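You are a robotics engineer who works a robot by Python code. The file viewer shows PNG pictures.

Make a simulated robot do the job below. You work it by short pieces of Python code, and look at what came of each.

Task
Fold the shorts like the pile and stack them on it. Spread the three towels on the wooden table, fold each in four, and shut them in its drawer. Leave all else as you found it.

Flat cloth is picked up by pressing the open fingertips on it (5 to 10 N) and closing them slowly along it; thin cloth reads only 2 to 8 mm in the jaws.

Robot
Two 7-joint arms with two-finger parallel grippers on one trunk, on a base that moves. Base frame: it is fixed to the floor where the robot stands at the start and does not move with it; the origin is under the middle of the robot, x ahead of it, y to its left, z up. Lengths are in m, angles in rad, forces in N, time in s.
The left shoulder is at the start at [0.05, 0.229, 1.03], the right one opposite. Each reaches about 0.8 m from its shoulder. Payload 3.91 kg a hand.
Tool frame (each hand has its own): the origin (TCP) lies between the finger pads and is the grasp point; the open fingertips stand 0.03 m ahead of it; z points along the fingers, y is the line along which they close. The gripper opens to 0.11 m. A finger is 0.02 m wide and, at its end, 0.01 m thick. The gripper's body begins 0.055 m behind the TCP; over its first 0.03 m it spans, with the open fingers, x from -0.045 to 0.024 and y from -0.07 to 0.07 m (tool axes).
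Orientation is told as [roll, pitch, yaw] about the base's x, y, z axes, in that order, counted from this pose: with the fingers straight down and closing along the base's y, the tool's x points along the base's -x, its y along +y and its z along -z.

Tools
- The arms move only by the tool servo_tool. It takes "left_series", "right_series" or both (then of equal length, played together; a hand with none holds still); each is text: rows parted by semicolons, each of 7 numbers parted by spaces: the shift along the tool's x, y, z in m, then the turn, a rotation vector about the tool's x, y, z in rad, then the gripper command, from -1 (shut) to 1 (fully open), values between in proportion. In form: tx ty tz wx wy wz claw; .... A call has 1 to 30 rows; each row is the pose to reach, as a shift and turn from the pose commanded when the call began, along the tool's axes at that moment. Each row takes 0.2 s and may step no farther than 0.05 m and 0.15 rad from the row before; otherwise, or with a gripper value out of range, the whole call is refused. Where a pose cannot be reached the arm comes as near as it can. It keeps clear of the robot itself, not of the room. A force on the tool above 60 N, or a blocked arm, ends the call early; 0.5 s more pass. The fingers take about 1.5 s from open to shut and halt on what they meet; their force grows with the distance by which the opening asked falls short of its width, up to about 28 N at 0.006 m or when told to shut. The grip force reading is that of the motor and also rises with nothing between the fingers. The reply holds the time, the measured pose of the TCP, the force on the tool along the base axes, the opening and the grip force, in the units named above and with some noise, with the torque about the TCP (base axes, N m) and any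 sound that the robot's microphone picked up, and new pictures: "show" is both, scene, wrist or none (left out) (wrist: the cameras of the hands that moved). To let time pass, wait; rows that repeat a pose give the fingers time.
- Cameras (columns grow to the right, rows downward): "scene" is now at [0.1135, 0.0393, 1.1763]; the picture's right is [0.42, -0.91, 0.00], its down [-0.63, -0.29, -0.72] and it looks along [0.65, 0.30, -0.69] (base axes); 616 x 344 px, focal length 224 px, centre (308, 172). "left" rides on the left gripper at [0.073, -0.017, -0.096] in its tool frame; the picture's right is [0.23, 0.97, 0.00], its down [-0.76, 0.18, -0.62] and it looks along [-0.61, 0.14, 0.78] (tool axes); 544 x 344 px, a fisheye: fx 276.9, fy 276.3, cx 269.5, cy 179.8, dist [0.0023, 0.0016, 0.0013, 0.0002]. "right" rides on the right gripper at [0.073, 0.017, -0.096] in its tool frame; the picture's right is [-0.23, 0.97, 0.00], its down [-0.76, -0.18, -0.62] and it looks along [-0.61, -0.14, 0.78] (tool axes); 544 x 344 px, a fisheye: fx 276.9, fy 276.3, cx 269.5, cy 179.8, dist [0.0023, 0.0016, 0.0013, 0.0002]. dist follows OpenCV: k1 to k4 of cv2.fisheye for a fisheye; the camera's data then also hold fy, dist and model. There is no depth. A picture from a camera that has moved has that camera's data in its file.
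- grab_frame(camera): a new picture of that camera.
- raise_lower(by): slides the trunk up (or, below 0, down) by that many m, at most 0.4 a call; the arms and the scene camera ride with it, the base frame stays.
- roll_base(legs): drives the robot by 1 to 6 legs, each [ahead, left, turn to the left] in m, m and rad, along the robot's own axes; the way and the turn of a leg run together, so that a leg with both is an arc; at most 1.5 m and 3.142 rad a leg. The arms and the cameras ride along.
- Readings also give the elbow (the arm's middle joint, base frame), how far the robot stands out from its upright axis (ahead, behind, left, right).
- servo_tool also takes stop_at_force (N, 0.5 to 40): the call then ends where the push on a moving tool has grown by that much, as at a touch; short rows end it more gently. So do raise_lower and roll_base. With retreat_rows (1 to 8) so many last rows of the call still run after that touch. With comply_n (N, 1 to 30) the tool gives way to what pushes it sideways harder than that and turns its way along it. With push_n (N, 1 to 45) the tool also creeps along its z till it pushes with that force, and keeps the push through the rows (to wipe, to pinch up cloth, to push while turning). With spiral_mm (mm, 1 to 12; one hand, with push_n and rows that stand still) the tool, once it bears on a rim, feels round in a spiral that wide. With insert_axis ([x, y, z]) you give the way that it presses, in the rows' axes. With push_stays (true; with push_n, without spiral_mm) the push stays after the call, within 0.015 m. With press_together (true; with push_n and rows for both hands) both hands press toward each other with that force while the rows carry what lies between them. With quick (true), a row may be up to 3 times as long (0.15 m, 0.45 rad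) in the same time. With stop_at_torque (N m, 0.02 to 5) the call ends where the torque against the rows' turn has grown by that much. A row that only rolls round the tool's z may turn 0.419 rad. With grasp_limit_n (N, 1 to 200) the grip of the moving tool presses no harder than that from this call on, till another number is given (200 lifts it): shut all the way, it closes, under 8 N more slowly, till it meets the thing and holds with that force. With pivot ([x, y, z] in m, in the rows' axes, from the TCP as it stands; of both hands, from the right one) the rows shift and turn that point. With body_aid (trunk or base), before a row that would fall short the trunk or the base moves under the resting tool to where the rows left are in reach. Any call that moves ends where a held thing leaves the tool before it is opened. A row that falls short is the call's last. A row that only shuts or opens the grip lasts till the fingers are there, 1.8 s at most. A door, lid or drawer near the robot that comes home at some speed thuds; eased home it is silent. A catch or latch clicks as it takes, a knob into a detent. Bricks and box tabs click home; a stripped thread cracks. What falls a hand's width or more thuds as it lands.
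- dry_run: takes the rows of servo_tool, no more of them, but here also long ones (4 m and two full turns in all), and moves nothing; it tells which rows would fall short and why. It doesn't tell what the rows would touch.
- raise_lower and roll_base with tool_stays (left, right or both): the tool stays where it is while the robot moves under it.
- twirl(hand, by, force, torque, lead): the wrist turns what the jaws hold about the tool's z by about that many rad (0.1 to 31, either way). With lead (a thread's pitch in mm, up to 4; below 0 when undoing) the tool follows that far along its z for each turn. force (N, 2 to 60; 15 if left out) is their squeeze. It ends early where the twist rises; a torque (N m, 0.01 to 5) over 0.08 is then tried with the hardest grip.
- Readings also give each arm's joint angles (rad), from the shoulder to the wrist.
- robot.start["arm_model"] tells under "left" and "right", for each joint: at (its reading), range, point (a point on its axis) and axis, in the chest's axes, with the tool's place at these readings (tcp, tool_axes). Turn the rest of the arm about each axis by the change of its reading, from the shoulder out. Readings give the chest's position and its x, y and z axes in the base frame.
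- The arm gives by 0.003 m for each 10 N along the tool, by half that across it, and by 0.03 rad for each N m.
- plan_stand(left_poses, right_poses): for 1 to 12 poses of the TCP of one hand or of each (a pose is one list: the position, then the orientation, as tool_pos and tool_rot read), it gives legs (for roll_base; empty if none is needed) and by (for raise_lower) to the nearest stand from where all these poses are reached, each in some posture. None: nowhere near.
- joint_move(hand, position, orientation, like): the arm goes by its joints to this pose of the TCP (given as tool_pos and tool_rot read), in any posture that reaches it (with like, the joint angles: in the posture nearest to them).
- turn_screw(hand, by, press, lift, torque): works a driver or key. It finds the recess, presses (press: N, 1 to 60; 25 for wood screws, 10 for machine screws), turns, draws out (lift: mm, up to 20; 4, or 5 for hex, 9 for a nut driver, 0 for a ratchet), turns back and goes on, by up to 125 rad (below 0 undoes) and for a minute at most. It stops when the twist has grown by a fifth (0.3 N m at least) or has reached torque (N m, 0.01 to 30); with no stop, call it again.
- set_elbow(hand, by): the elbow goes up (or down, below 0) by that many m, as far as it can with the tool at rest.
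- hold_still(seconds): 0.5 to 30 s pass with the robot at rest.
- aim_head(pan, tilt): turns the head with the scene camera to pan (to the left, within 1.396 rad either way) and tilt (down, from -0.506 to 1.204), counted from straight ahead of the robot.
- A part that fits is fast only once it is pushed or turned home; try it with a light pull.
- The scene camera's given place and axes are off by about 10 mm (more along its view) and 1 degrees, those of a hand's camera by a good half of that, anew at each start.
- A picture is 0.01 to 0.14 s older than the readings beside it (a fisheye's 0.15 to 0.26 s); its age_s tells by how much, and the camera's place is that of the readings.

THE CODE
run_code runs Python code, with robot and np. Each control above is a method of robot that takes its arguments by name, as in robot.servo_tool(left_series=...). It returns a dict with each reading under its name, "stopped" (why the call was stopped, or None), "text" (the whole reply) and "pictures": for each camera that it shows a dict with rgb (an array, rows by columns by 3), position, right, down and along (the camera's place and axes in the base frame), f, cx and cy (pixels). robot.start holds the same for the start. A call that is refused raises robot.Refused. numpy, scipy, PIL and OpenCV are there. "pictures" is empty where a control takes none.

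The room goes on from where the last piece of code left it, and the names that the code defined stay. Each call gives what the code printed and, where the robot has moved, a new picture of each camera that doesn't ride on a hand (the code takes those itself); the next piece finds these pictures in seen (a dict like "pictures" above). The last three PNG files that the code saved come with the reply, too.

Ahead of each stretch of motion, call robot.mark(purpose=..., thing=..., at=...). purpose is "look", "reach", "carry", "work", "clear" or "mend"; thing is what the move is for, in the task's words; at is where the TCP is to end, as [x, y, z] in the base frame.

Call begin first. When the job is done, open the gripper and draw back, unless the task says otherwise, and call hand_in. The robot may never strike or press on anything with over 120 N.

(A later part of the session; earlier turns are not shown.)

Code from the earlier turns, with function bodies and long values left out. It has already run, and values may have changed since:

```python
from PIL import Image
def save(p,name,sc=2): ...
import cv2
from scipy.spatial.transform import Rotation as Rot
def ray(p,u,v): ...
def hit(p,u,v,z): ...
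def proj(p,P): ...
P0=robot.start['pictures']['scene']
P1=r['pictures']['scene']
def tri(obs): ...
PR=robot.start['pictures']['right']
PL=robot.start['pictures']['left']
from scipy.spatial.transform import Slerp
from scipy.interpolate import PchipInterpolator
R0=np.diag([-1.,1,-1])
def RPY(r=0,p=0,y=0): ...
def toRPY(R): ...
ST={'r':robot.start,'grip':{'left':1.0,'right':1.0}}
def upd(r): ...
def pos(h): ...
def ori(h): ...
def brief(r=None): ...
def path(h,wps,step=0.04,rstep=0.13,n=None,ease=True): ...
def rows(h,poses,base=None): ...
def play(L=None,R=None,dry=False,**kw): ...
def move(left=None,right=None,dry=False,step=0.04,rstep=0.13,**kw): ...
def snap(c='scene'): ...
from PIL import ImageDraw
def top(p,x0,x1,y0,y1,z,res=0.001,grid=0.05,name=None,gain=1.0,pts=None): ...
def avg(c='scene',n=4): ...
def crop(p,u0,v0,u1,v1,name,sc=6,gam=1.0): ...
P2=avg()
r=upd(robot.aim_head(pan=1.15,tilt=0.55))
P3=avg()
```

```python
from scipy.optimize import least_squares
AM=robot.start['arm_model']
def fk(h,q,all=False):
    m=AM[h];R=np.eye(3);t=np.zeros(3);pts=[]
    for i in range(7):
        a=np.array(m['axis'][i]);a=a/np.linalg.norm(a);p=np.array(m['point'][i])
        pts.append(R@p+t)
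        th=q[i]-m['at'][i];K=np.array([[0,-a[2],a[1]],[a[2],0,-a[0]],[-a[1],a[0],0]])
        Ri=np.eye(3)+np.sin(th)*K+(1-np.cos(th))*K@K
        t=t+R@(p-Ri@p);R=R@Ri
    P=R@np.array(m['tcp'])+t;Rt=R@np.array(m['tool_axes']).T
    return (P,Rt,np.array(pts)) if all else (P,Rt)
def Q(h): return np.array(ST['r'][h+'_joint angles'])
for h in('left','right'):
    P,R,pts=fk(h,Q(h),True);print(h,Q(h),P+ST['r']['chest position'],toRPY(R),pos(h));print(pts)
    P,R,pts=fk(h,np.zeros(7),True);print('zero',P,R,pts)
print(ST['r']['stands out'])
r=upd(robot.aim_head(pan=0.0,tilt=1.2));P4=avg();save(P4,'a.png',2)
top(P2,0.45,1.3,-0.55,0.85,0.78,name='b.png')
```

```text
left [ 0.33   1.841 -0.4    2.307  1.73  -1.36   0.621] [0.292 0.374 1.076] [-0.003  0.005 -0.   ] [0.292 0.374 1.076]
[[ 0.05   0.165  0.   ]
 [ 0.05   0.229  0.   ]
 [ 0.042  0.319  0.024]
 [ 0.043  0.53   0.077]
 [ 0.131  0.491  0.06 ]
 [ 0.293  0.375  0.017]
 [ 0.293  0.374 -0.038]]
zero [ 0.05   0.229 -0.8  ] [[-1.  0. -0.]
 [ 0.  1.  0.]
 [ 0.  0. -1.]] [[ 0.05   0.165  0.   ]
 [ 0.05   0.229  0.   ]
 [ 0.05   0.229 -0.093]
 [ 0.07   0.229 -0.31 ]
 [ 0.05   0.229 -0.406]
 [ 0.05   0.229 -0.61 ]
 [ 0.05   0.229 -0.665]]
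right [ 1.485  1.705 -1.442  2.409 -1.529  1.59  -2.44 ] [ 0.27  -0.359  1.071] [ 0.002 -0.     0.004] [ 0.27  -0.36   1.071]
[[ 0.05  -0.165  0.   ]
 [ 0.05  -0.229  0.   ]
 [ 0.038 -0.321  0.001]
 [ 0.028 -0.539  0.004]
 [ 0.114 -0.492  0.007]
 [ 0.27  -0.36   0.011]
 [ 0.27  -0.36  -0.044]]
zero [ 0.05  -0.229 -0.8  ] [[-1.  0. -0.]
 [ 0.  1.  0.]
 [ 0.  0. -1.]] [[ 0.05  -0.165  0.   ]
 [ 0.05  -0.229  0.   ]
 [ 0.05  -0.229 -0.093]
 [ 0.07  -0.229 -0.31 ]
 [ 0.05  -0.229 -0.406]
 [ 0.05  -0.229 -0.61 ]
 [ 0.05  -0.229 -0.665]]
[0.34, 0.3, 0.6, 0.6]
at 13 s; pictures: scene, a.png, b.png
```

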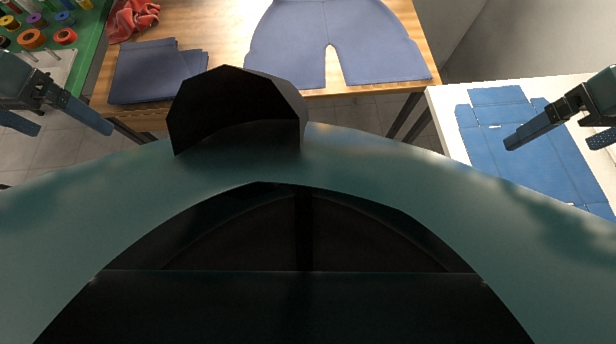

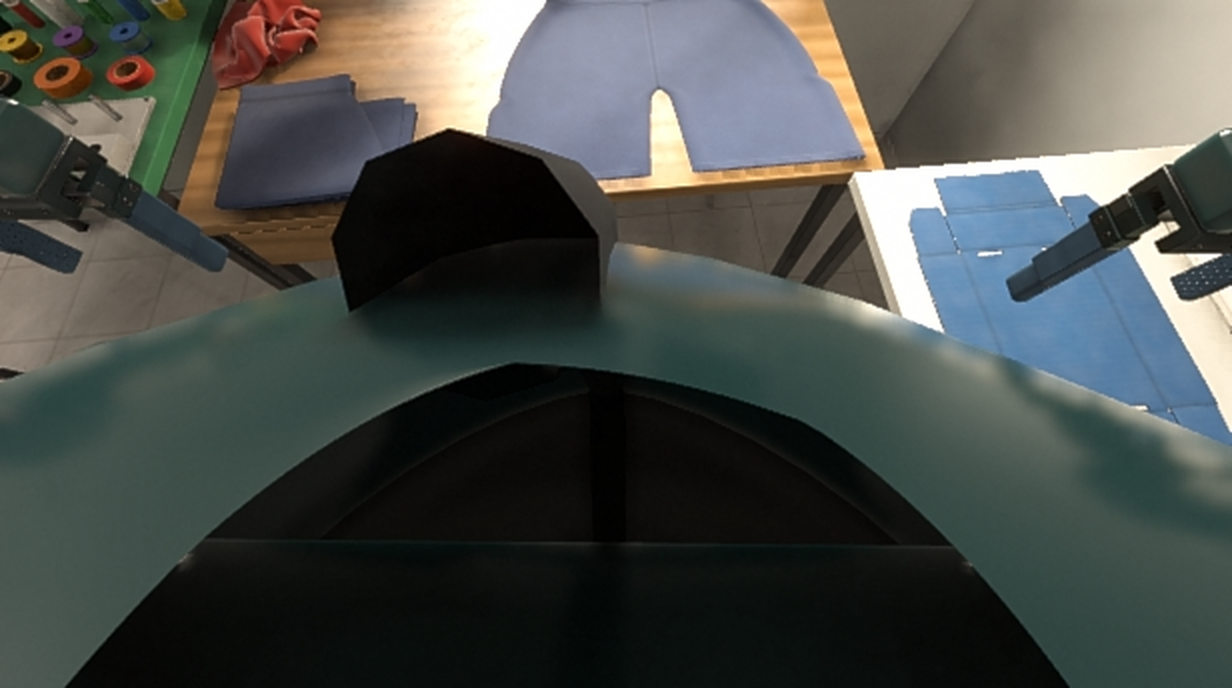

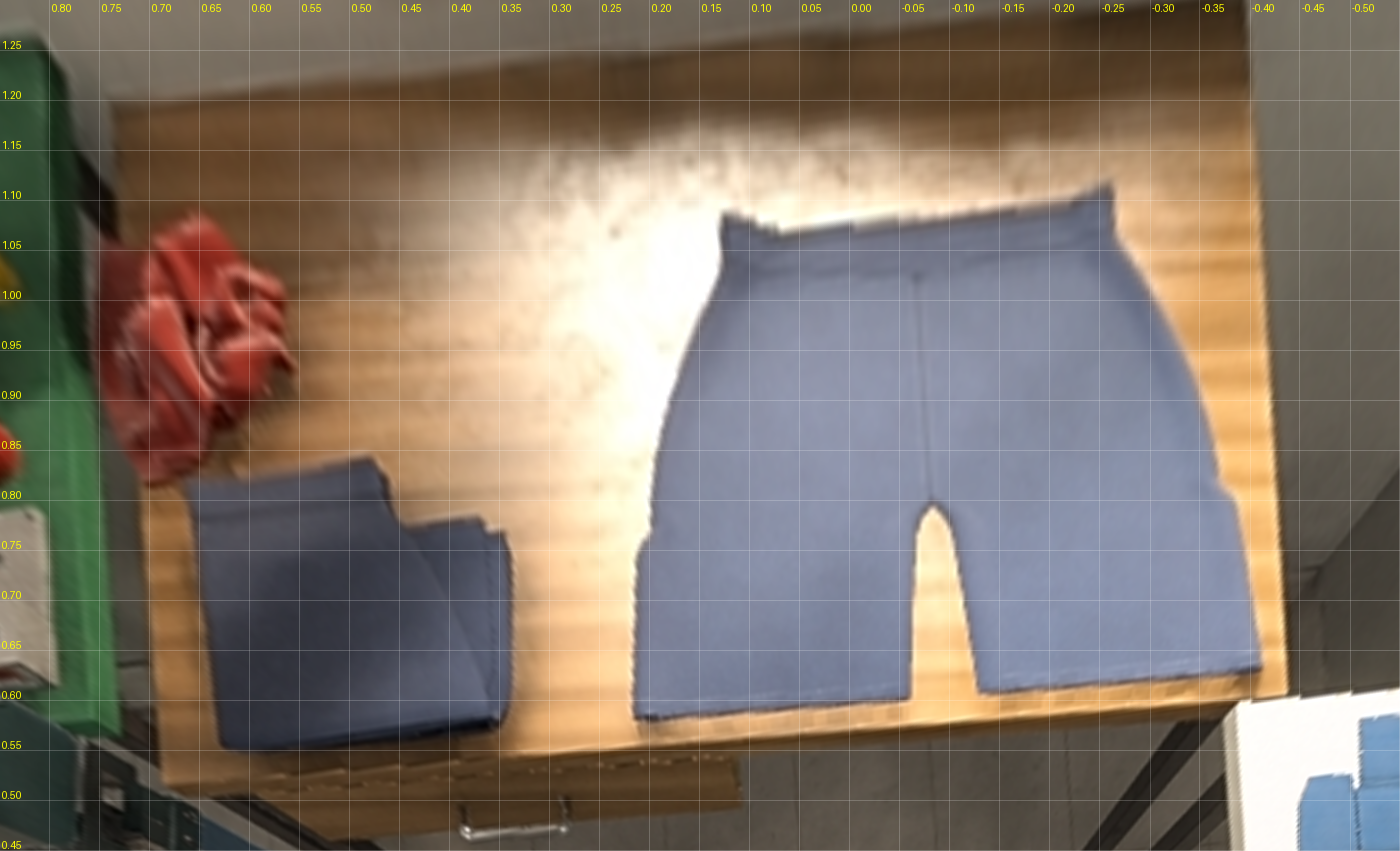

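```python
print(P4['position'],P2['position'],P3['position'])
r=upd(robot.aim_head(pan=0.0,tilt=0.9));P5=avg();save(P5,'a.png',2);print(P5['position'])
for x in (0.8,0.95,1.05,1.15):
    print(x,robot.plan_stand(left_poses=[[x,0.15,0.82,0,0,0]],right_poses=[[x,-0.05,0.82,0,0,0]])['text'])
for z in (0.05,0.1,0.2): print(hit(P0,272,340,z),hit(P0,280,333,z))
```

```text
[ 0.091 -0.     1.362] [0.126 0.014 1.404] [0.071 0.094 1.417]
[ 0.114 -0.     1.384]
0.8 legs: [[0.375, 0.0, 0.0]]
by: 0.0
0.95 legs: [[0.45, -0.075, 0.0]]
by: -0.2
1.05 legs: None
by: None
1.15 legs: None
by: None
[0.214 0.248 0.05 ] [0.249 0.231 0.05 ]
[0.21  0.239 0.1  ] [0.243 0.222 0.1  ]
[0.201 0.22  0.2  ] [0.231 0.205 0.2  ]
at 14 s; pictures: scene, a.png
```

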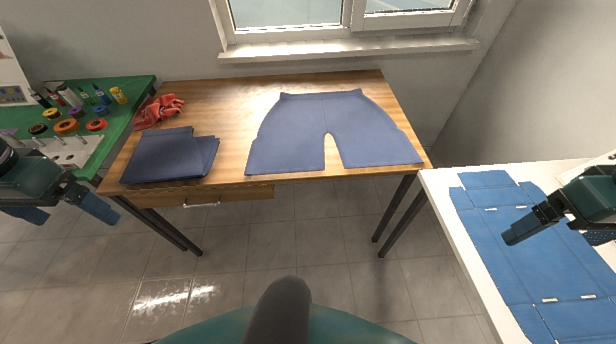

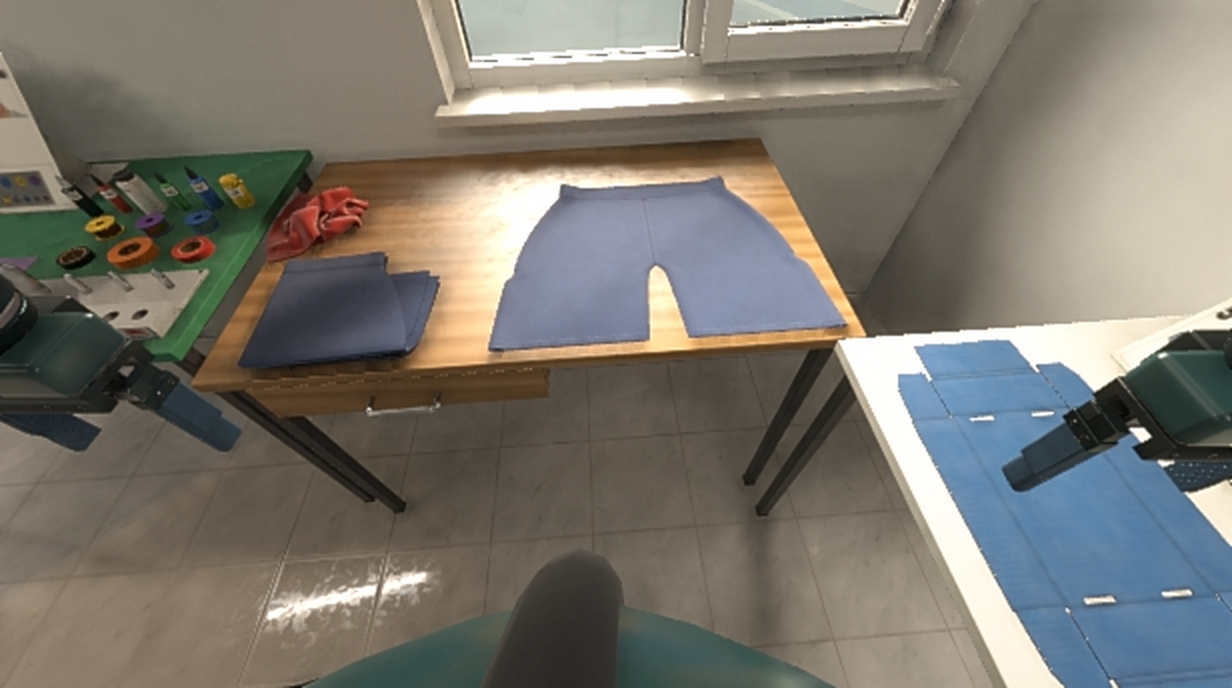

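```python
def ps(l=None,r=None):
    a={}
    if l is not None:a['left_poses']=l
    if r is not None:a['right_poses']=r
    return robot.plan_stand(**a)['text'].replace('\n',' ')
for x in (0.97,0.99,1.01,1.03,1.06,1.1):
    print(x,ps([[x,0.2,0.82,0,0,0]],[[x,-0.2,0.82,0,0,0]]),'|',ps([[x,0.6,0.82,0,0,0]],[[x,0.2,0.82,0,0,0]]))
print('high',[ps([[x,0.2,1.2,0,0,0]],[[x,-0.2,1.2,0,0,0]]) for x in (1.0,1.1,1.2,1.4)])
print('back',[ps([[x,0.2,0.9,0,0,0]],[[x,-0.2,0.9,0,0,0]]) for x in (-0.3,-0.6,-1.0)])
print('right',[ps(None,[[0.2,y,0.9,0,0,0]]) for y in (-0.8,-0.9,-1.0,-1.1,-1.2)])
```

```text
0.97 legs: [[0.45, -0.075, 0.0]] by: -0.2 | legs: [[0.375, 0.3, 0.0]] by: -0.3
0.99 legs: [[0.45, -0.075, 0.0]] by: -0.2 | legs: None by: None
1.01 legs: [[0.45, -0.075, 0.0]] by: -0.2 | legs: None by: None
1.03 legs: [[0.45, -0.075, 0.0]] by: -0.2 | legs: None by: None
1.06 legs: [[0.45, -0.075, 0.0]] by: -0.2 | legs: None by: None
1.1 legs: None by: None | legs: None by: None
high ['legs: None by: None', 'legs: None by: None', 'legs: None by: None', 'legs: None by: None']
back ['legs: [] by: 0.0', 'legs: [[-0.225, 0.0, 0.0]] by: 0.0', 'legs: [[-0.6, 0.0, 0.0]] by: 0.0']
right ['legs: [[0.0, -0.15, 0.0]] by: 0.0', 'legs: [[0.0, -0.225, 0.0]] by: -0.1', 'legs: [[0.0, -0.225, 0.0]] by: -0.1', 'legs: None by: None', 'legs: None by: None']
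at 14 s; pictures: scene
```

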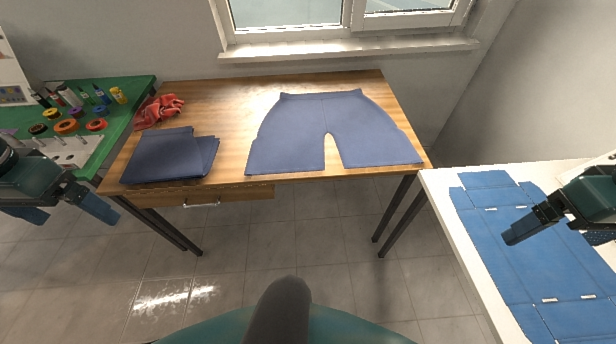

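```python
TH=0.079;TO=np.array([0.569,0.0]);ZT=0.78
def W(u,v,h=0.0):
    c,s=np.cos(TH),np.sin(TH);return np.array([TO[0]+c*u-s*v,TO[1]+s*u+c*v,ZT+h])
def T(P):
    c,s=np.cos(TH),np.sin(TH);P=np.asarray(P,float);d=P[...,:2]-TO
    return np.stack([c*d[...,0]+s*d[...,1],-s*d[...,0]+c*d[...,1],P[...,2]-ZT],-1)
def O(yaw=-np.pi,fwd=0,left=0,az=0):
    """tool yaw in table frame; then fingers lean towards +u by fwd and towards +v by left; all turned by az"""
    return Rot.from_euler('z',TH+az).as_matrix()@Rot.from_rotvec([left,-fwd,0]).as_matrix()@RPY(0,0,yaw)
def tip2tcp(p,R): return np.asarray(p)-0.03*R[:,2]
def topT(p,u0,u1,v0,v1,h=0.0,res=0.001,grid=0.05,name=None,gam=1.0,pts=None):
    us=np.arange(u1,u0,-res);vs=np.arange(v1,v0,-res);U,V=np.meshgrid(us,vs,indexing='ij')
    c,s=np.cos(TH),np.sin(TH);Pw=np.stack([TO[0]+c*U-s*V,TO[1]+s*U+c*V,np.full_like(U,ZT+h)],-1)
    uv=np.nan_to_num(proj(p,Pw),nan=-99).astype(np.float32)
    im=cv2.remap(p['rgb'],uv[...,0],uv[...,1],cv2.INTER_CUBIC)
    if gam!=1: im=(255*(im/255.)**gam).astype(np.uint8)
    if name:
        I=Image.fromarray(im);d=ImageDraw.Draw(I,'RGBA')
        if grid:
            for x in np.arange(np.ceil(u0/grid)*grid,u1,grid):
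                d.line([(0,(u1-x)/res),(I.width,(u1-x)/res)],fill=(255,255,255,45));d.text((2,(u1-x)/res-11),'%.2f'%x,fill=(255,255,0,255))
            for y in np.arange(np.ceil(v0/grid)*grid,v1,grid):
                d.line([((v1-y)/res,0),((v1-y)/res,I.height)],fill=(255,255,255,45));d.text(((v1-y)/res+2,2),'%.2f'%y,fill=(255,255,0,255))
        for q in pts or []:
            a,b=(v1-q[1])/res,(u1-q[0])/res;d.ellipse([a-4,b-4,a+4,b+4],outline=(0,255,0,255))
        I.save(name)
    return im
def chest():
    r=ST['r'];return np.array(r['chest position']),np.array(r['chest axes']).T
def virt(stand,P,R):
    """pose P,R seen from stand (u,v,heading in table frame,chest z) put into the present chest frame"""
    c,Rc=chest();o=W(stand[0],stand[1]);o[2]=stand[3];Rs=Rot.from_euler('z',TH+stand[2]).as_matrix()
    return c+Rc@Rs.T@(P-o),Rc@Rs.T@R
def drytest(L,R):
    a={}
    if L:a['left_series']=rows('left',L)
    if R:a['right_series']=rows('right',R)
    try: return robot.dry_run(**a)['text']
    except robot.Refused as e: return 'REFUSED '+str(e)
print('pod',tri([(P0,272,338),(PR,127,4)]),tri([(P0,279,333),(PR,137,10)]))
topT(P5,-0.1,0.75,-0.5,0.8,name='a.png')
def foldpose(th,far,fw=0.65,az=0,lf=0):
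    if far: R=O(-np.pi,fw,lf,az);return tip2tcp(W(0.48,-0.103+0.145*np.cos(th),0.005+0.13*np.sin(th)),R),R
    R=O(-np.pi,0,lf,az);return tip2tcp(W(0.08,-0.103+0.27*np.cos(th),0.005+0.24*np.sin(th)),R),R
def pre(h):
    return [(pos(h)+np.array([0.05,0,0]),RPY(0,0,-1.5),0)]
for S in [(-0.19,0.0,0,1.1),(-0.19,0.08,0,1.1),(-0.19,0.12,-0.2,1.1),(-0.19,0.05,-0.2,1.1),(-0.19,0.0,-0.3,1.1)]:
    L=pre('left')+[(*virt(S,*foldpose(t,1,az=-0.2)),0) for t in np.linspace(0,np.pi,9)]
    R=pre('right')+[(*virt(S,*foldpose(t,0)),0) for t in np.linspace(0,np.pi,9)]
    print(S,drytest(L,R))
```

```text
pod [0.2   0.064 0.932] [0.205 0.063 0.924]
(-0.19, 0.0, 0, 1.1) left hand would fall short: row 2, 3, 4, 5, 6, 7, 8, 9, 10 (row 2: the arm would meet the robot's body; short by 0.007 m and 0.07 rad; no clear posture reaches the last pose from here; it does with the base 0.071 m ahead and -0.071 to the left and the trunk moved by -0.15; with body_aid the robot looks for a place from which the rows are in reach)
right hand would fall short: row 2, 3, 4, 5, 6, 7, 8, 9, 10 (row 2: joint 7 at its end (1 is at the shoulder); short by 0.16 m and 1.379 rad; another posture of the arm reaches the last pose; with body_aid the robot looks for a place from which the rows are in reach)
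(-0.19, 0.08, 0, 1.1) left hand would fall short: row 2, 3, 4, 5, 6, 7, 8, 9, 10 (row 2: the arm would meet the robot's body; short by 0.029 m and 0.244 rad; no clear posture reaches the last pose from here; it does with the base 0.141 m ahead and -0.141 to the left; with body_aid the robot looks for a place from which the rows are in reach)
right hand would fall short: row 2, 3, 4, 5, 6, 7, 8, 9, 10 (row 2: joint 7 at its end (1 is at the shoulder); short by 0.141 m and 1.414 rad; another posture of the arm reaches the last pose; with body_aid the robot looks for a place from which the rows are in reach)
(-0.19, 0.12, -0.2, 1.1) left hand would fall short: row 7, 8, 9, 10 (row 7: joint 2 at its end (1 is at the shoulder); short by 0.052 m and 0.0 rad; no clear posture reaches the last pose from here; it does with the base 0.141 m ahead and -0.141 to the left; with body_aid the robot looks for a place from which the rows are in reach)
(-0.19, 0.05, -0.2, 1.1) left hand would fall short: row 8, 9, 10 (row 8: joint 2 at its end (1 is at the shoulder); short by 0.033 m and 0.0 rad; no clear posture reaches the last pose from here; it does with the base 0.071 m ahead and -0.071 to the left and the trunk moved by -0.15; with body_aid the robot looks for a place from which the rows are in reach)
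(-0.19, 0.0, -0.3, 1.1) left hand would fall short: row 10 (row 10: joint 2 at its end (1 is at the shoulder); short by 0.01 m and 0.0 rad; the last pose is in reach with the trunk moved by -0.05 m; with body_aid the robot looks for a place from which the rows are in reach)
right hand would fall short: row 2, 3 (row 2: joint 2 at its end (1 is at the shoulder); short by 0.04 m and 0.087 rad; another posture of the arm reaches the last pose; with body_aid the robot looks for a place from which the rows are in reach)
at 14 s; pictures: scene, a.png
```

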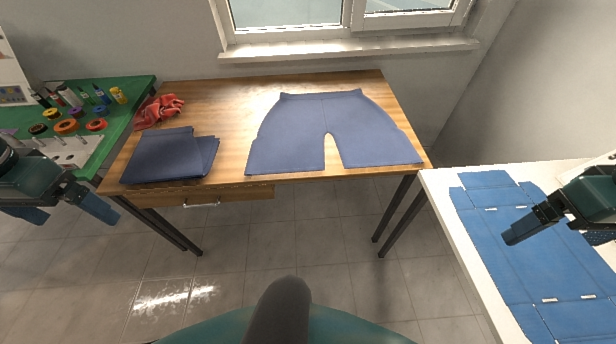

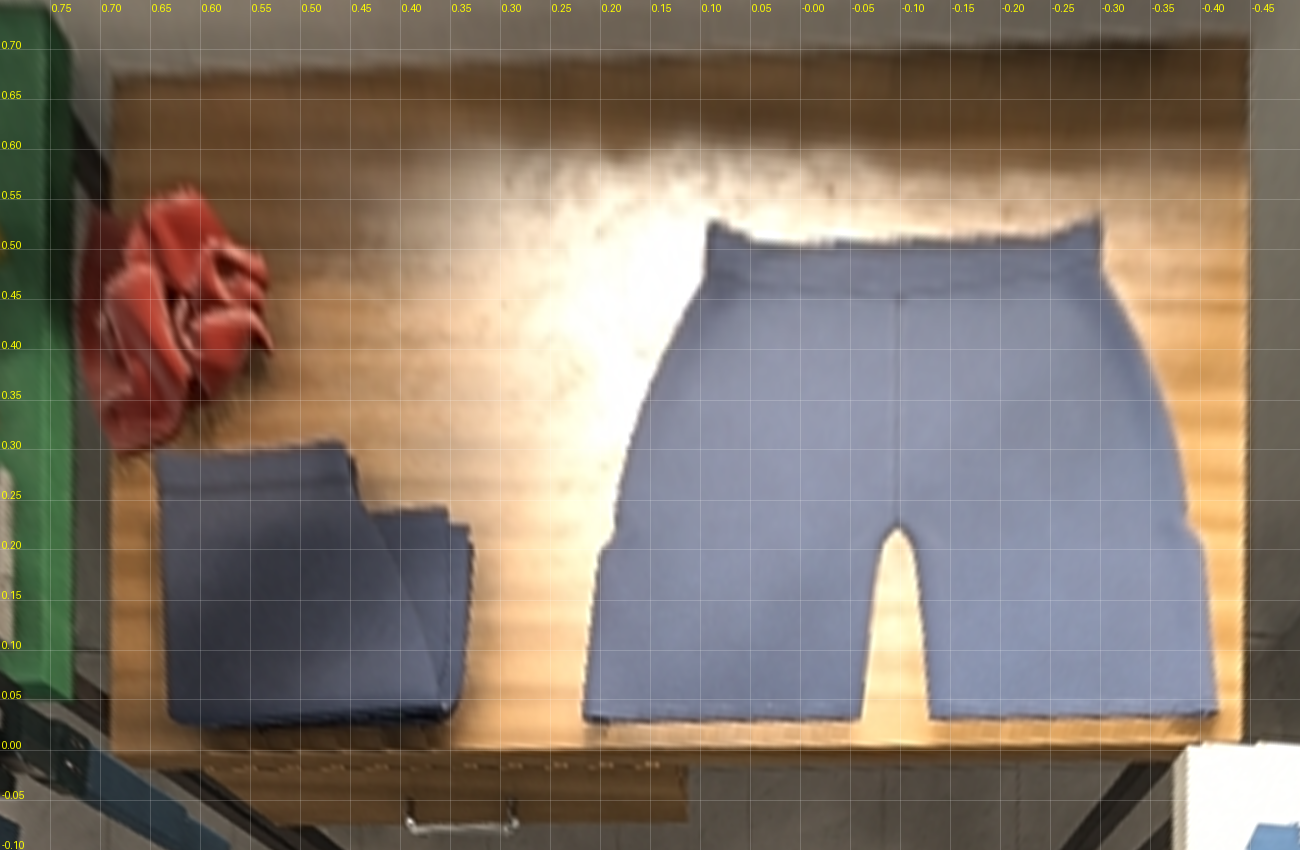

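```python
def rows(h,poses,base=None):
    p0,Rb=base or (pos(h),ori(h));out=[];wp=np.zeros(3)
    for p,R,g in poses:
        d=Rb.T@(p-p0);w=Rot.from_matrix(Rb.T@R).as_rotvec();n=np.linalg.norm(w)
        if n>1e-6:
            w2=w*(1-2*np.pi/n)
            if np.linalg.norm(w2-wp)<np.linalg.norm(w-wp):w=w2
        wp=w
        out.append(' '.join('%.4f'%x for x in (*d,*w,np.clip(g,-1,1))))
    return '; '.join(out)
def short(t): return ' || '.join(l[:150] for l in t.split('\n'))
def pre(h):
    return [(pos(h)+np.array([0.08,0,0]),RPY(0,0,-1.3),0),(pos(h)+np.array([0.15,0,0]),RPY(0,0,-2.6),0)]
for S in [(-0.19,0.12,-0.2,1.08),(-0.19,0.18,-0.2,1.08),(-0.19,0.1,-0.1,1.08),(-0.19,0.0,-0.4,1.05),(-0.19,0.03,-0.45,1.05),(-0.19,0.1,-0.5,1.05),(-0.17,0.1,-0.4,1.02),(-0.17,0.05,-0.3,1.0),(-0.19,0.18,-0.5,1.05)]:
  for az in(-0.2,-0.45):
    L=pre('left')+[(*virt(S,*foldpose(t,1,az=az,fw=0.75)),0) for t in np.linspace(0,np.pi,9)]
    R=pre('right')+[(*virt(S,*foldpose(t,0)),0) for t in np.linspace(0,np.pi,9)]
    print(S,az,short(drytest(L,R)))
```

```text
(-0.19, 0.12, -0.2, 1.08) -0.2 left hand would fall short: row 8, 9, 10, 11 (row 8: joint 2 at its end (1 is at the shoulder); short by 0.034 m and 0.0 rad; no clear posture reaches
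(-0.19, 0.12, -0.2, 1.08) -0.45 left hand would fall short: row 8, 9, 10, 11 (row 8: joint 2 at its end (1 is at the shoulder); short by 0.009 m and 0.0 rad; no clear posture reaches
(-0.19, 0.18, -0.2, 1.08) -0.2 left hand would fall short: row 7, 8, 9, 10, 11 (row 7: joint 2 at its end (1 is at the shoulder); short by 0.037 m and 0.0 rad; no clear posture reac
(-0.19, 0.18, -0.2, 1.08) -0.45 left hand would fall short: row 7, 8, 9, 10, 11 (row 7: joint 2 at its end (1 is at the shoulder); short by 0.011 m and 0.0 rad; no clear posture reac
(-0.19, 0.1, -0.1, 1.08) -0.2 left hand would fall short: row 8, 9, 10, 11 (row 8: joint 2 at its end (1 is at the shoulder); short by 0.049 m and 0.0 rad; no clear posture reaches
(-0.19, 0.1, -0.1, 1.08) -0.45 left hand would fall short: row 8, 9, 10, 11 (row 8: joint 2 at its end (1 is at the shoulder); short by 0.025 m and 0.0 rad; no clear posture reaches
(-0.19, 0.0, -0.4, 1.05) -0.2 right hand would fall short: row 3, 4, 5 (row 3: joint 2 at its end (1 is at the shoulder); short by 0.071 m and 0.017 rad; another posture of the arm
(-0.19, 0.0, -0.4, 1.05) -0.45 right hand would fall short: row 3, 4, 5 (row 3: joint 2 at its end (1 is at the shoulder); short by 0.071 m and 0.017 rad; another posture of the arm
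(-0.19, 0.03, -0.45, 1.05) -0.2 right hand would fall short: row 3, 4, 5 (row 3: joint 2 at its end (1 is at the shoulder); short by 0.055 m and 0.0 rad; another posture of the arm r
(-0.19, 0.03, -0.45, 1.05) -0.45 right hand would fall short: row 3, 4, 5 (row 3: joint 2 at its end (1 is at the shoulder); short by 0.055 m and 0.0 rad; another posture of the arm r
(-0.19, 0.1, -0.5, 1.05) -0.2 left hand would fall short: row 11 (row 11: joint 2 at its end (1 is at the shoulder); short by 0.049 m and 0.0 rad; no clear posture reaches the last
(-0.19, 0.1, -0.5, 1.05) -0.45 every row is in reach
(-0.17, 0.1, -0.4, 1.02) -0.2 left hand would fall short: row 10, 11 (row 10: joint 2 at its end (1 is at the shoulder); short by 0.017 m and 0.0 rad; no clear posture reaches the 
(-0.17, 0.1, -0.4, 1.02) -0.45 every row is in reach
(-0.17, 0.05, -0.3, 1.0) -0.2 left hand would fall short: row 11 (row 11: joint 2 at its end (1 is at the shoulder); short by 0.016 m and 0.0 rad; no clear posture reaches the last
(-0.17, 0.05, -0.3, 1.0) -0.45 every row is in reach
(-0.19, 0.18, -0.5, 1.05) -0.2 left hand would fall short: row 9, 10, 11 (row 9: joint 2 at its end (1 is at the shoulder); short by 0.053 m and 0.0 rad; no clear posture reaches th
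(-0.19, 0.18, -0.5, 1.05) -0.45 left hand would fall short: row 9, 10, 11 (row 9: the arm is stretched; short by 0.022 m and 0.0 rad; no clear posture reaches the last pose from here
at 14 s; pictures: scene
```

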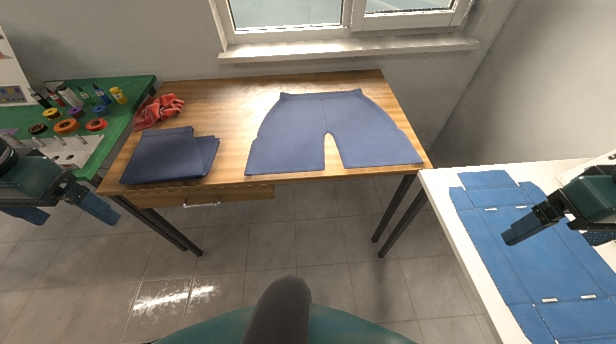

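```python
def basepose():
    c,Rc=chest();return c[0],c[1],np.arctan2(Rc[1,0],Rc[0,0])
def leg_to(u,v,hd,frm=None):
    """one leg (constant body twist) that ends at the stand"""
    x,y,t=frm or basepose();g=W(u,v);d=g[:2]-[x,y];dt=TH+hd-t
    dl=np.array([np.cos(t)*d[0]+np.sin(t)*d[1],-np.sin(t)*d[0]+np.cos(t)*d[1]])
    if abs(dt)>1e-3:
        V=np.array([[np.sin(dt),-(1-np.cos(dt))],[1-np.cos(dt),np.sin(dt)]])/dt;dl=np.linalg.solve(V,dl)
    return [float(dl[0]),float(dl[1]),float(dt)]
def where():
    x,y,t=basepose();q=T([x,y,ZT]);print('stand u,v,hd,z',round(q[0],3),round(q[1],3),round(t-TH,3),ST['r']['chest position'][2],'odo',ST['r']['robot x, y, heading'])
lg=leg_to(-0.2,0.1,-0.45);print(lg)
robot.mark(purpose='reach',thing='the shorts',at=W(0.08,0.17,0.25).tolist())
r=upd(robot.roll_base(legs=[lg]));brief();where()
P6=avg();save(P6,'a.png',3)
```

```text
[0.34191020191940025, 0.1500226688630662, -0.371]
t 21.0 stopped stopped in leg 1: the robot was blocked (the scanner: something stands in the base's way); the commanded pose is now the measured one base [0.3489, 0.0809, -0.352] chestz 1.2495
  left [0.7573, 0.3297, 1.0763] [-0.002, 0.005, -0.36] F [0.0, -0.3, 0.1] w 0.1099 gf 0.0 elb [0.5781, 0.563, 1.327]
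  right [0.479, -0.3503, 1.0703] [0.002, -0.002, -0.354] F [0.0, -0.1, 0.1] w 0.1099 gf 0.1 elb [0.1888, -0.432, 1.2542]
  >> ['stops so far: 1', "stopped in leg 1: the robot was blocked (the scanner: something stands in the base's way); the commanded pose is now the measured one"]
stand u,v,hd,z -0.209 0.099 -0.437 1.2495 odo [0.3489, 0.0809, -0.352]
at 21 s; pictures: scene, a.png
```

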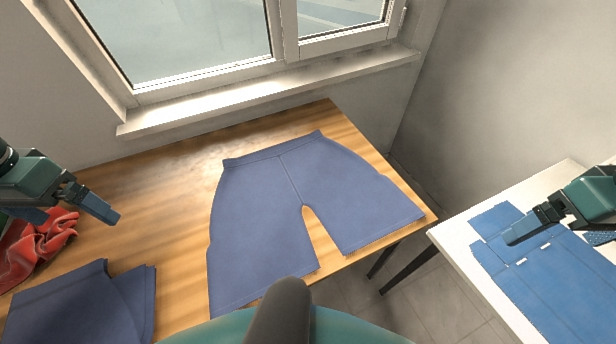

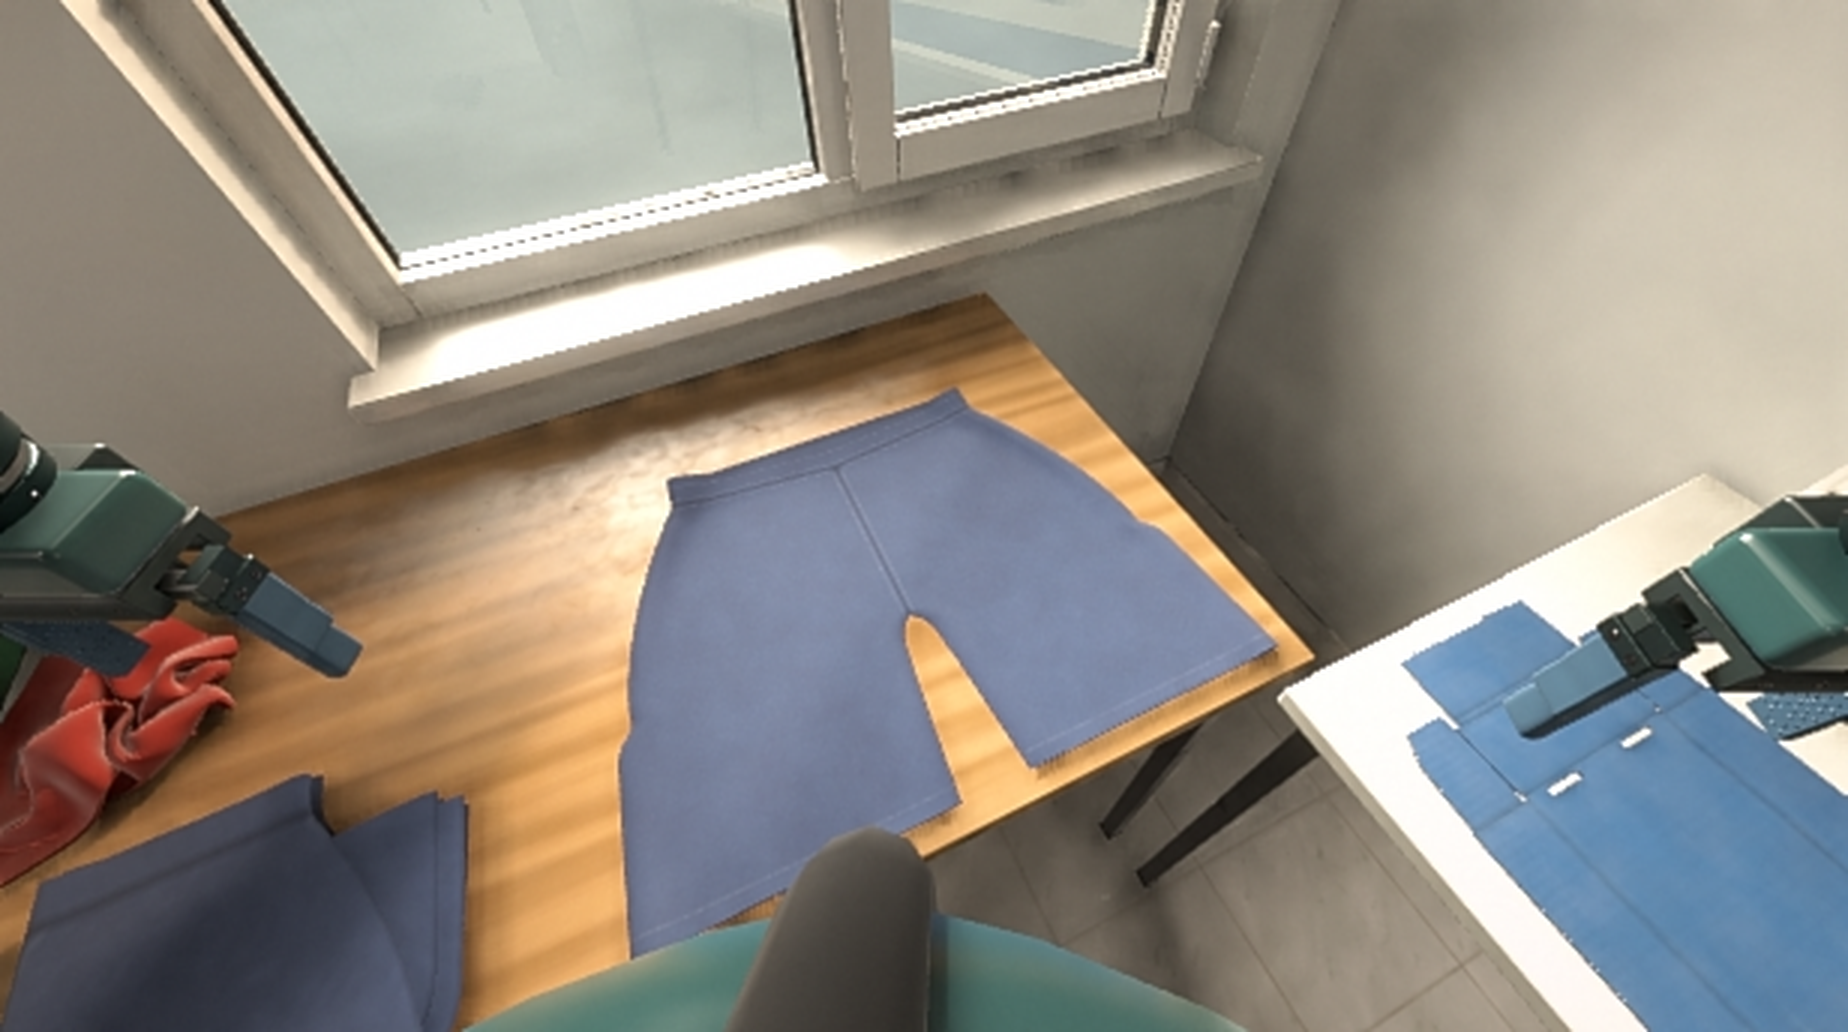

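```python
views=[P0,P1,P2,P3,P4,P5,P6]
sift=cv2.SIFT_create(4000,contrastThreshold=0.015)
def feats(p):
    g=cv2.cvtColor(cv2.resize(p['rgb'],None,fx=2,fy=2,interpolation=cv2.INTER_CUBIC),cv2.COLOR_RGB2GRAY)
    k,d=sift.detectAndCompute(g,None);return np.array([((q.pt[0]-0.25)+0.5)/2-0.5 and ((q.pt[0]+0.25)/2-0.5,(q.pt[1]+0.25)/2-0.5) for q in k]),d
F=[feats(p) for p in views];bf=cv2.BFMatcher()
def cor(p,x):
    R=np.array([p['right'],p['down'],p['along']]).T;q=dict(p)
    q['position']=np.array(p['position'])+R@x[:3];R=R@Rot.from_rotvec(x[3:6]).as_matrix()
    q['right'],q['down'],q['along']=R.T
    if len(x)>6:q['f']=p['f']*(1+x[6]);q['cx']=p['cx']-0.5;q['cy']=p['cy']-0.5
    return q
def rays(p,uv):
    d=np.array(p['along'])+((uv[:,0]-p['cx'])/p['f'])[:,None]*np.array(p['right'])+((uv[:,1]-p['cy'])/p['f'])[:,None]*np.array(p['down'])
    return d/np.linalg.norm(d,axis=1)[:,None]
def epi(pa,pb,ua,ub):
    da,db=rays(pa,ua),rays(pb,ub);t=np.array(pb['position'])-pa['position'];t=t/np.linalg.norm(t)
    na=np.cross(t,da);nb=np.cross(t,db)
    return (na*db).sum(1)/np.sqrt((na**2).sum(1)+(nb**2).sum(1))*223.5
M=[]
for i in range(7):
    for j in range(i+1,7):
        m=[a for a,b in bf.knnMatch(F[i][1],F[j][1],k=2) if a.distance<0.75*b.distance]
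        if len(m)<5:continue
        ua=F[i][0][[a.queryIdx for a in m]];ub=F[j][0][[a.trainIdx for a in m]]
        ok=np.abs(epi(views[i],views[j],ua,ub))<5
        X=np.array([tri([(views[i],*a),(views[j],*b)]) for a,b in zip(ua,ub)])
        base=np.linalg.norm(np.array(views[i]['position'])-views[j]['position'])
        ok&=np.linalg.norm(ua-ub,axis=1)>3
        if base>0.15: ok&=(np.linalg.norm(X-views[i]['position'],axis=1)>0.55)
        if ok.sum()>3:M.append((i,j,ua[ok],ub[ok]));print(i,j,ok.sum(),round(base,2),end=' | ')
def res(x): return np.concatenate([epi(cor(views[i],x),cor(views[j],x),a,b) for i,j,a,b in M]+[x[:3]/0.01*0.5,[x[6]/0.005*0.5]])
s=least_squares(res,np.zeros(7),loss='cauchy',f_scale=0.4,x_scale=0.01);print();print(s.x,np.median(np.abs(res(np.zeros(7)))),np.median(np.abs(res(s.x))))
print(np.sqrt(np.diag(np.linalg.inv(s.jac.T@s.jac)))*0.3)
XS=s.x
for i,j,a,b in M:
    if (i,j) in((0,2),(2,6),(5,6),(0,5)):
        X=np.array([tri([(cor(views[i],XS),*p),(cor(views[j],XS),*q)]) for p,q in zip(a,b)]);Xt=T(X)
        k=(Xt[:,0]>0)&(Xt[:,0]<0.7)&(np.abs(Xt[:,1]-0.1)<0.6)&(np.abs(Xt[:,2])<0.08);print(i,j,Xt[k])
topT(cor(P5,XS),-0.1,0.75,-0.5,0.8,name='a.png');topT(cor(P6,XS),-0.1,0.75,-0.5,0.8,name='b.png')
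```

```text
0 1 20 0.11 | 0 2 161 0.23 | 0 3 52 0.25 | 0 4 31 0.19 | 0 5 78 0.21 | 0 6 7 0.4 | 1 2 16 0.22 | 1 4 6 0.18 | 1 5 17 0.2 | 1 6 6 0.42 | 2 3 114 0.1 | 2 4 102 0.06 | 2 5 365 0.03 | 2 6 58 0.34 | 3 4 33 0.11 | 3 5 68 0.11 | 3 6 13 0.39 | 4 5 201 0.03 | 4 6 47 0.37 | 5 6 79 0.35 | 
[ 0.006 -0.014  0.017 -0.009 -0.027  0.002  0.002] 0.8135735086252878 0.1520222267172266
[0.    0.    0.001 0.001 0.    0.    0.001]
0 2 [[ 0.065 -0.12  -0.021]
 [ 0.127  0.698 -0.015]
 [ 0.176 -0.097  0.006]
 [ 0.363  0.647 -0.002]
 [ 0.371  0.635  0.016]
 [ 0.387  0.63   0.006]
 [ 0.408  0.638  0.012]
 [ 0.385  0.619  0.015]
 [ 0.423  0.635  0.012]
 [ 0.394  0.616  0.014]
 [ 0.386  0.606 -0.003]
 [ 0.476  0.637  0.029]
 [ 0.476  0.637  0.029]
 [ 0.479  0.639  0.027]
 [ 0.49   0.613  0.021]
 [ 0.05   0.38  -0.007]
 [ 0.349  0.531 -0.009]
 [ 0.425  0.564 -0.007]
 [ 0.46   0.567 -0.007]
 [ 0.485  0.569  0.012]
 [ 0.292  0.475 -0.   ]
 [ 0.484  0.562 -0.007]
 [ 0.376  0.46  -0.018]
 [ 0.207  0.371 -0.005]
 [ 0.16   0.346 -0.018]
 [ 0.241  0.369  0.002]
 [ 0.236  0.358  0.002]
 [ 0.225  0.349  0.   ]
 [ 0.225  0.349  0.   ]
 [ 0.421  0.409 -0.019]
 [ 0.538  0.561 -0.026]
 [ 0.158 -0.392 -0.018]
 [ 0.411  0.55  -0.012]
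 [ 0.441  0.405 -0.02 ]
 [ 0.391  0.437 -0.017]
 [ 0.443  0.47  -0.02 ]
 [ 0.424  0.464 -0.019]
 [ 0.562  0.46  -0.021]]
0 5 [[ 0.067 -0.378 -0.03 ]
 [ 0.081 -0.125 -0.033]
 [ 0.203 -0.098 -0.005]
 [ 0.209 -0.092 -0.01 ]
 [ 0.143  0.647  0.047]
 [ 0.359  0.644 -0.001]
 [ 0.364  0.63   0.02 ]
 [ 0.404  0.636  0.014]
 [ 0.044  0.377 -0.002]
 [ 0.347  0.53  -0.008]
 [ 0.347  0.53  -0.008]
 [ 0.05   0.364  0.004]
 [ 0.458  0.566 -0.006]
 [ 0.289  0.472  0.002]
 [ 0.484  0.562 -0.007]
 [ 0.495  0.561 -0.001]
 [ 0.399  0.468 -0.03 ]
 [ 0.199  0.366  0.001]
 [ 0.236  0.358  0.002]
 [ 0.231  0.35  -0.003]
 [ 0.42   0.409 -0.019]
 [ 0.056  0.362 -0.015]
 [ 0.433  0.643  0.026]
 [ 0.044 -0.125 -0.022]
 [ 0.386  0.435 -0.015]
 [ 0.441  0.469 -0.019]
 [ 0.424  0.464 -0.019]
 [ 0.403  0.533 -0.02 ]]
2 6 [[ 0.43   0.625  0.023]
 [ 0.398  0.607  0.014]
 [ 0.441  0.564 -0.004]
 [ 0.441  0.564 -0.004]
 [ 0.473  0.41  -0.05 ]
 [ 0.639  0.453 -0.021]
 [ 0.443  0.381 -0.019]
 [ 0.443  0.381 -0.019]
 [ 0.536  0.404 -0.02 ]
 [ 0.571  0.24  -0.014]
 [ 0.589  0.142 -0.02 ]
 [ 0.606  0.141 -0.019]
 [ 0.49   0.126 -0.008]
 [ 0.597  0.12  -0.019]
 [ 0.627  0.116 -0.019]
 [ 0.618  0.111 -0.025]
 [ 0.521  0.077  0.012]
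 [ 0.589 -0.024 -0.021]
 [ 0.129 -0.105 -0.016]
 [ 0.075 -0.102 -0.022]
 [ 0.038 -0.116  0.011]
 [ 0.69  -0.422 -0.011]
 [ 0.548 -0.408 -0.007]
 [ 0.501 -0.413 -0.029]
 [ 0.402 -0.417 -0.014]
 [ 0.224 -0.385 -0.025]]
5 6 [[ 0.444  0.65   0.018]
 [ 0.433  0.628  0.02 ]
 [ 0.397  0.607  0.015]
 [ 0.416  0.607  0.019]
 [ 0.44   0.563 -0.002]
 [ 0.44   0.563 -0.002]
 [ 0.438  0.556 -0.014]
 [ 0.562  0.46  -0.022]
 [ 0.221  0.357 -0.016]
 [ 0.442  0.381 -0.019]
 [ 0.442  0.381 -0.019]
 [ 0.608  0.141 -0.021]
 [ 0.598  0.12  -0.02 ]
 [ 0.524  0.106 -0.009]
 [ 0.502  0.094 -0.014]
 [ 0.431  0.064 -0.006]
 [ 0.604  0.003 -0.025]
 [ 0.578 -0.011 -0.017]
 [ 0.469 -0.081 -0.016]
 [ 0.139 -0.075  0.019]
 [ 0.139 -0.075  0.019]
 [ 0.251 -0.098 -0.051]
 [ 0.555 -0.187 -0.018]
 [ 0.094 -0.115 -0.012]
 [ 0.495 -0.253 -0.002]
 [ 0.663 -0.427  0.018]
 [ 0.224 -0.384 -0.024]
 [ 0.224 -0.384 -0.023]]
at 21 s; pictures: a.png, b.png
```

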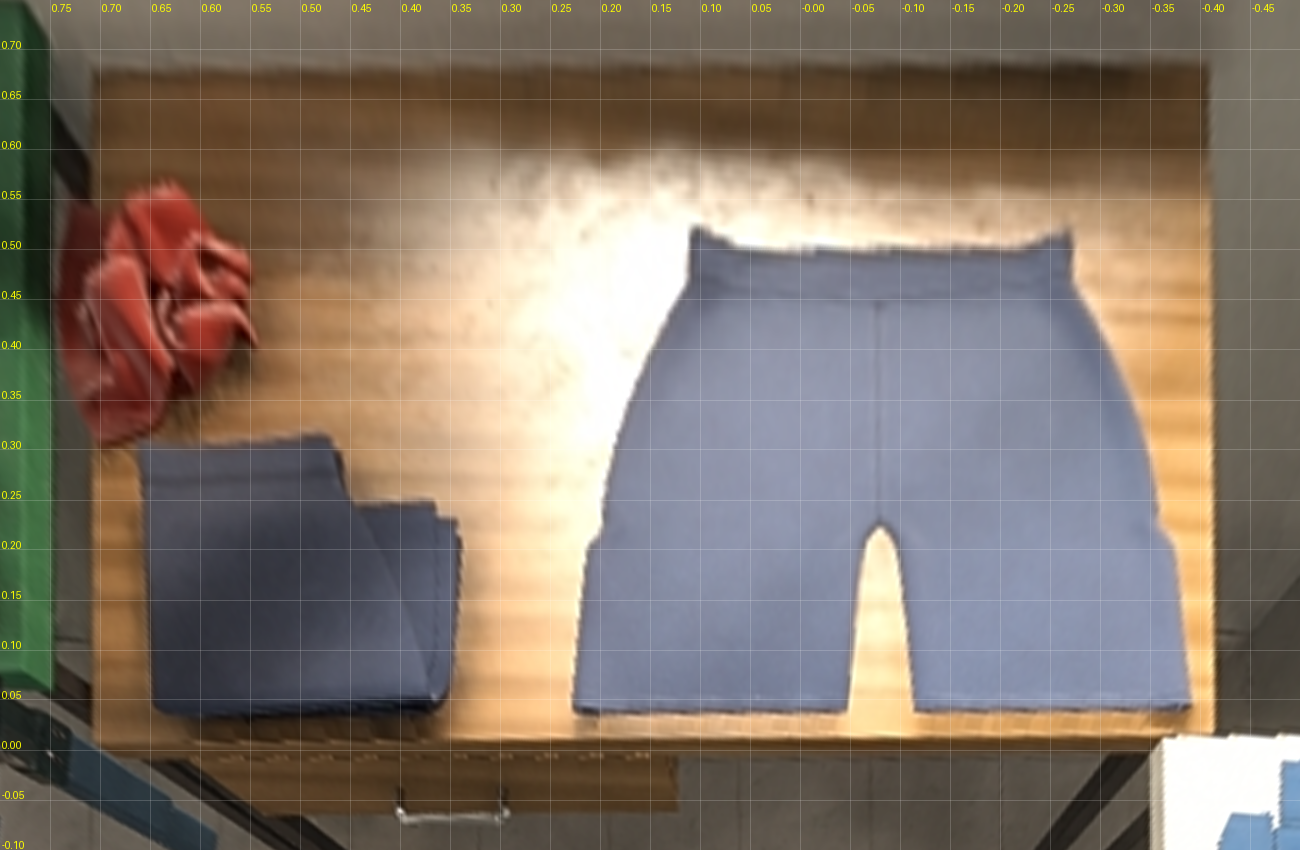

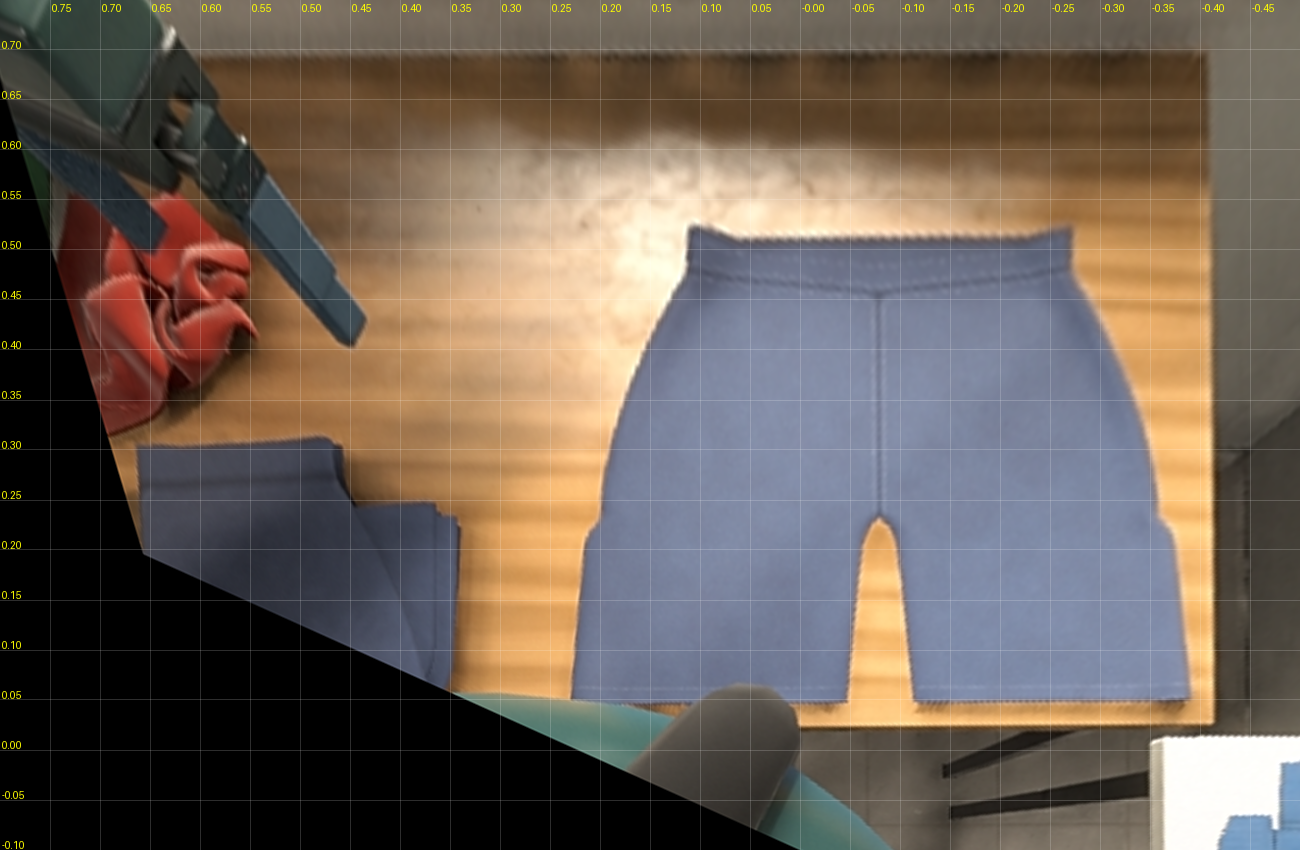

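```python
ZT=0.76
XC={'left':np.zeros(6),'right':np.zeros(6)}
def cam(c='scene',n=3):
    p=avg(c,n);q=cor(p,XS if c=='scene' else XC[c]);q['raw']=p;q['state']=ST['r'];return q
topT(cor(P5,XS),-0.1,0.8,-0.5,0.8,name='a.png');topT(cor(P6,XS),-0.1,0.8,-0.5,0.8,name='b.png')
# fingertips as a check
p=cor(P6,XS);im=Image.fromarray(p['rgb']).resize((616*3,344*3),Image.BICUBIC);d=ImageDraw.Draw(im)
for h in('left','right'):
    for sy in(-1,1):
        for sx in(-1,1):
            for t in(0,0.01):
                q=proj(p,pos(h)+ori(h)@[sx*0.01,sy*(0.055+t),0.03]);q=(q+0.5)*3;d.ellipse([q[0]-2,q[1]-2,q[0]+2,q[1]+2],fill=(255,255,0))
o=Image.new('RGB',(1600,600));o.paste(im.crop((0,500,400,800)).resize((800,600)),(0,0));o.paste(im.crop((1448,560,1848,860)).resize((800,600)),(800,0));o.save('c.png')
```

```text
at 21 s; pictures: a.png, b.png, c.png
```

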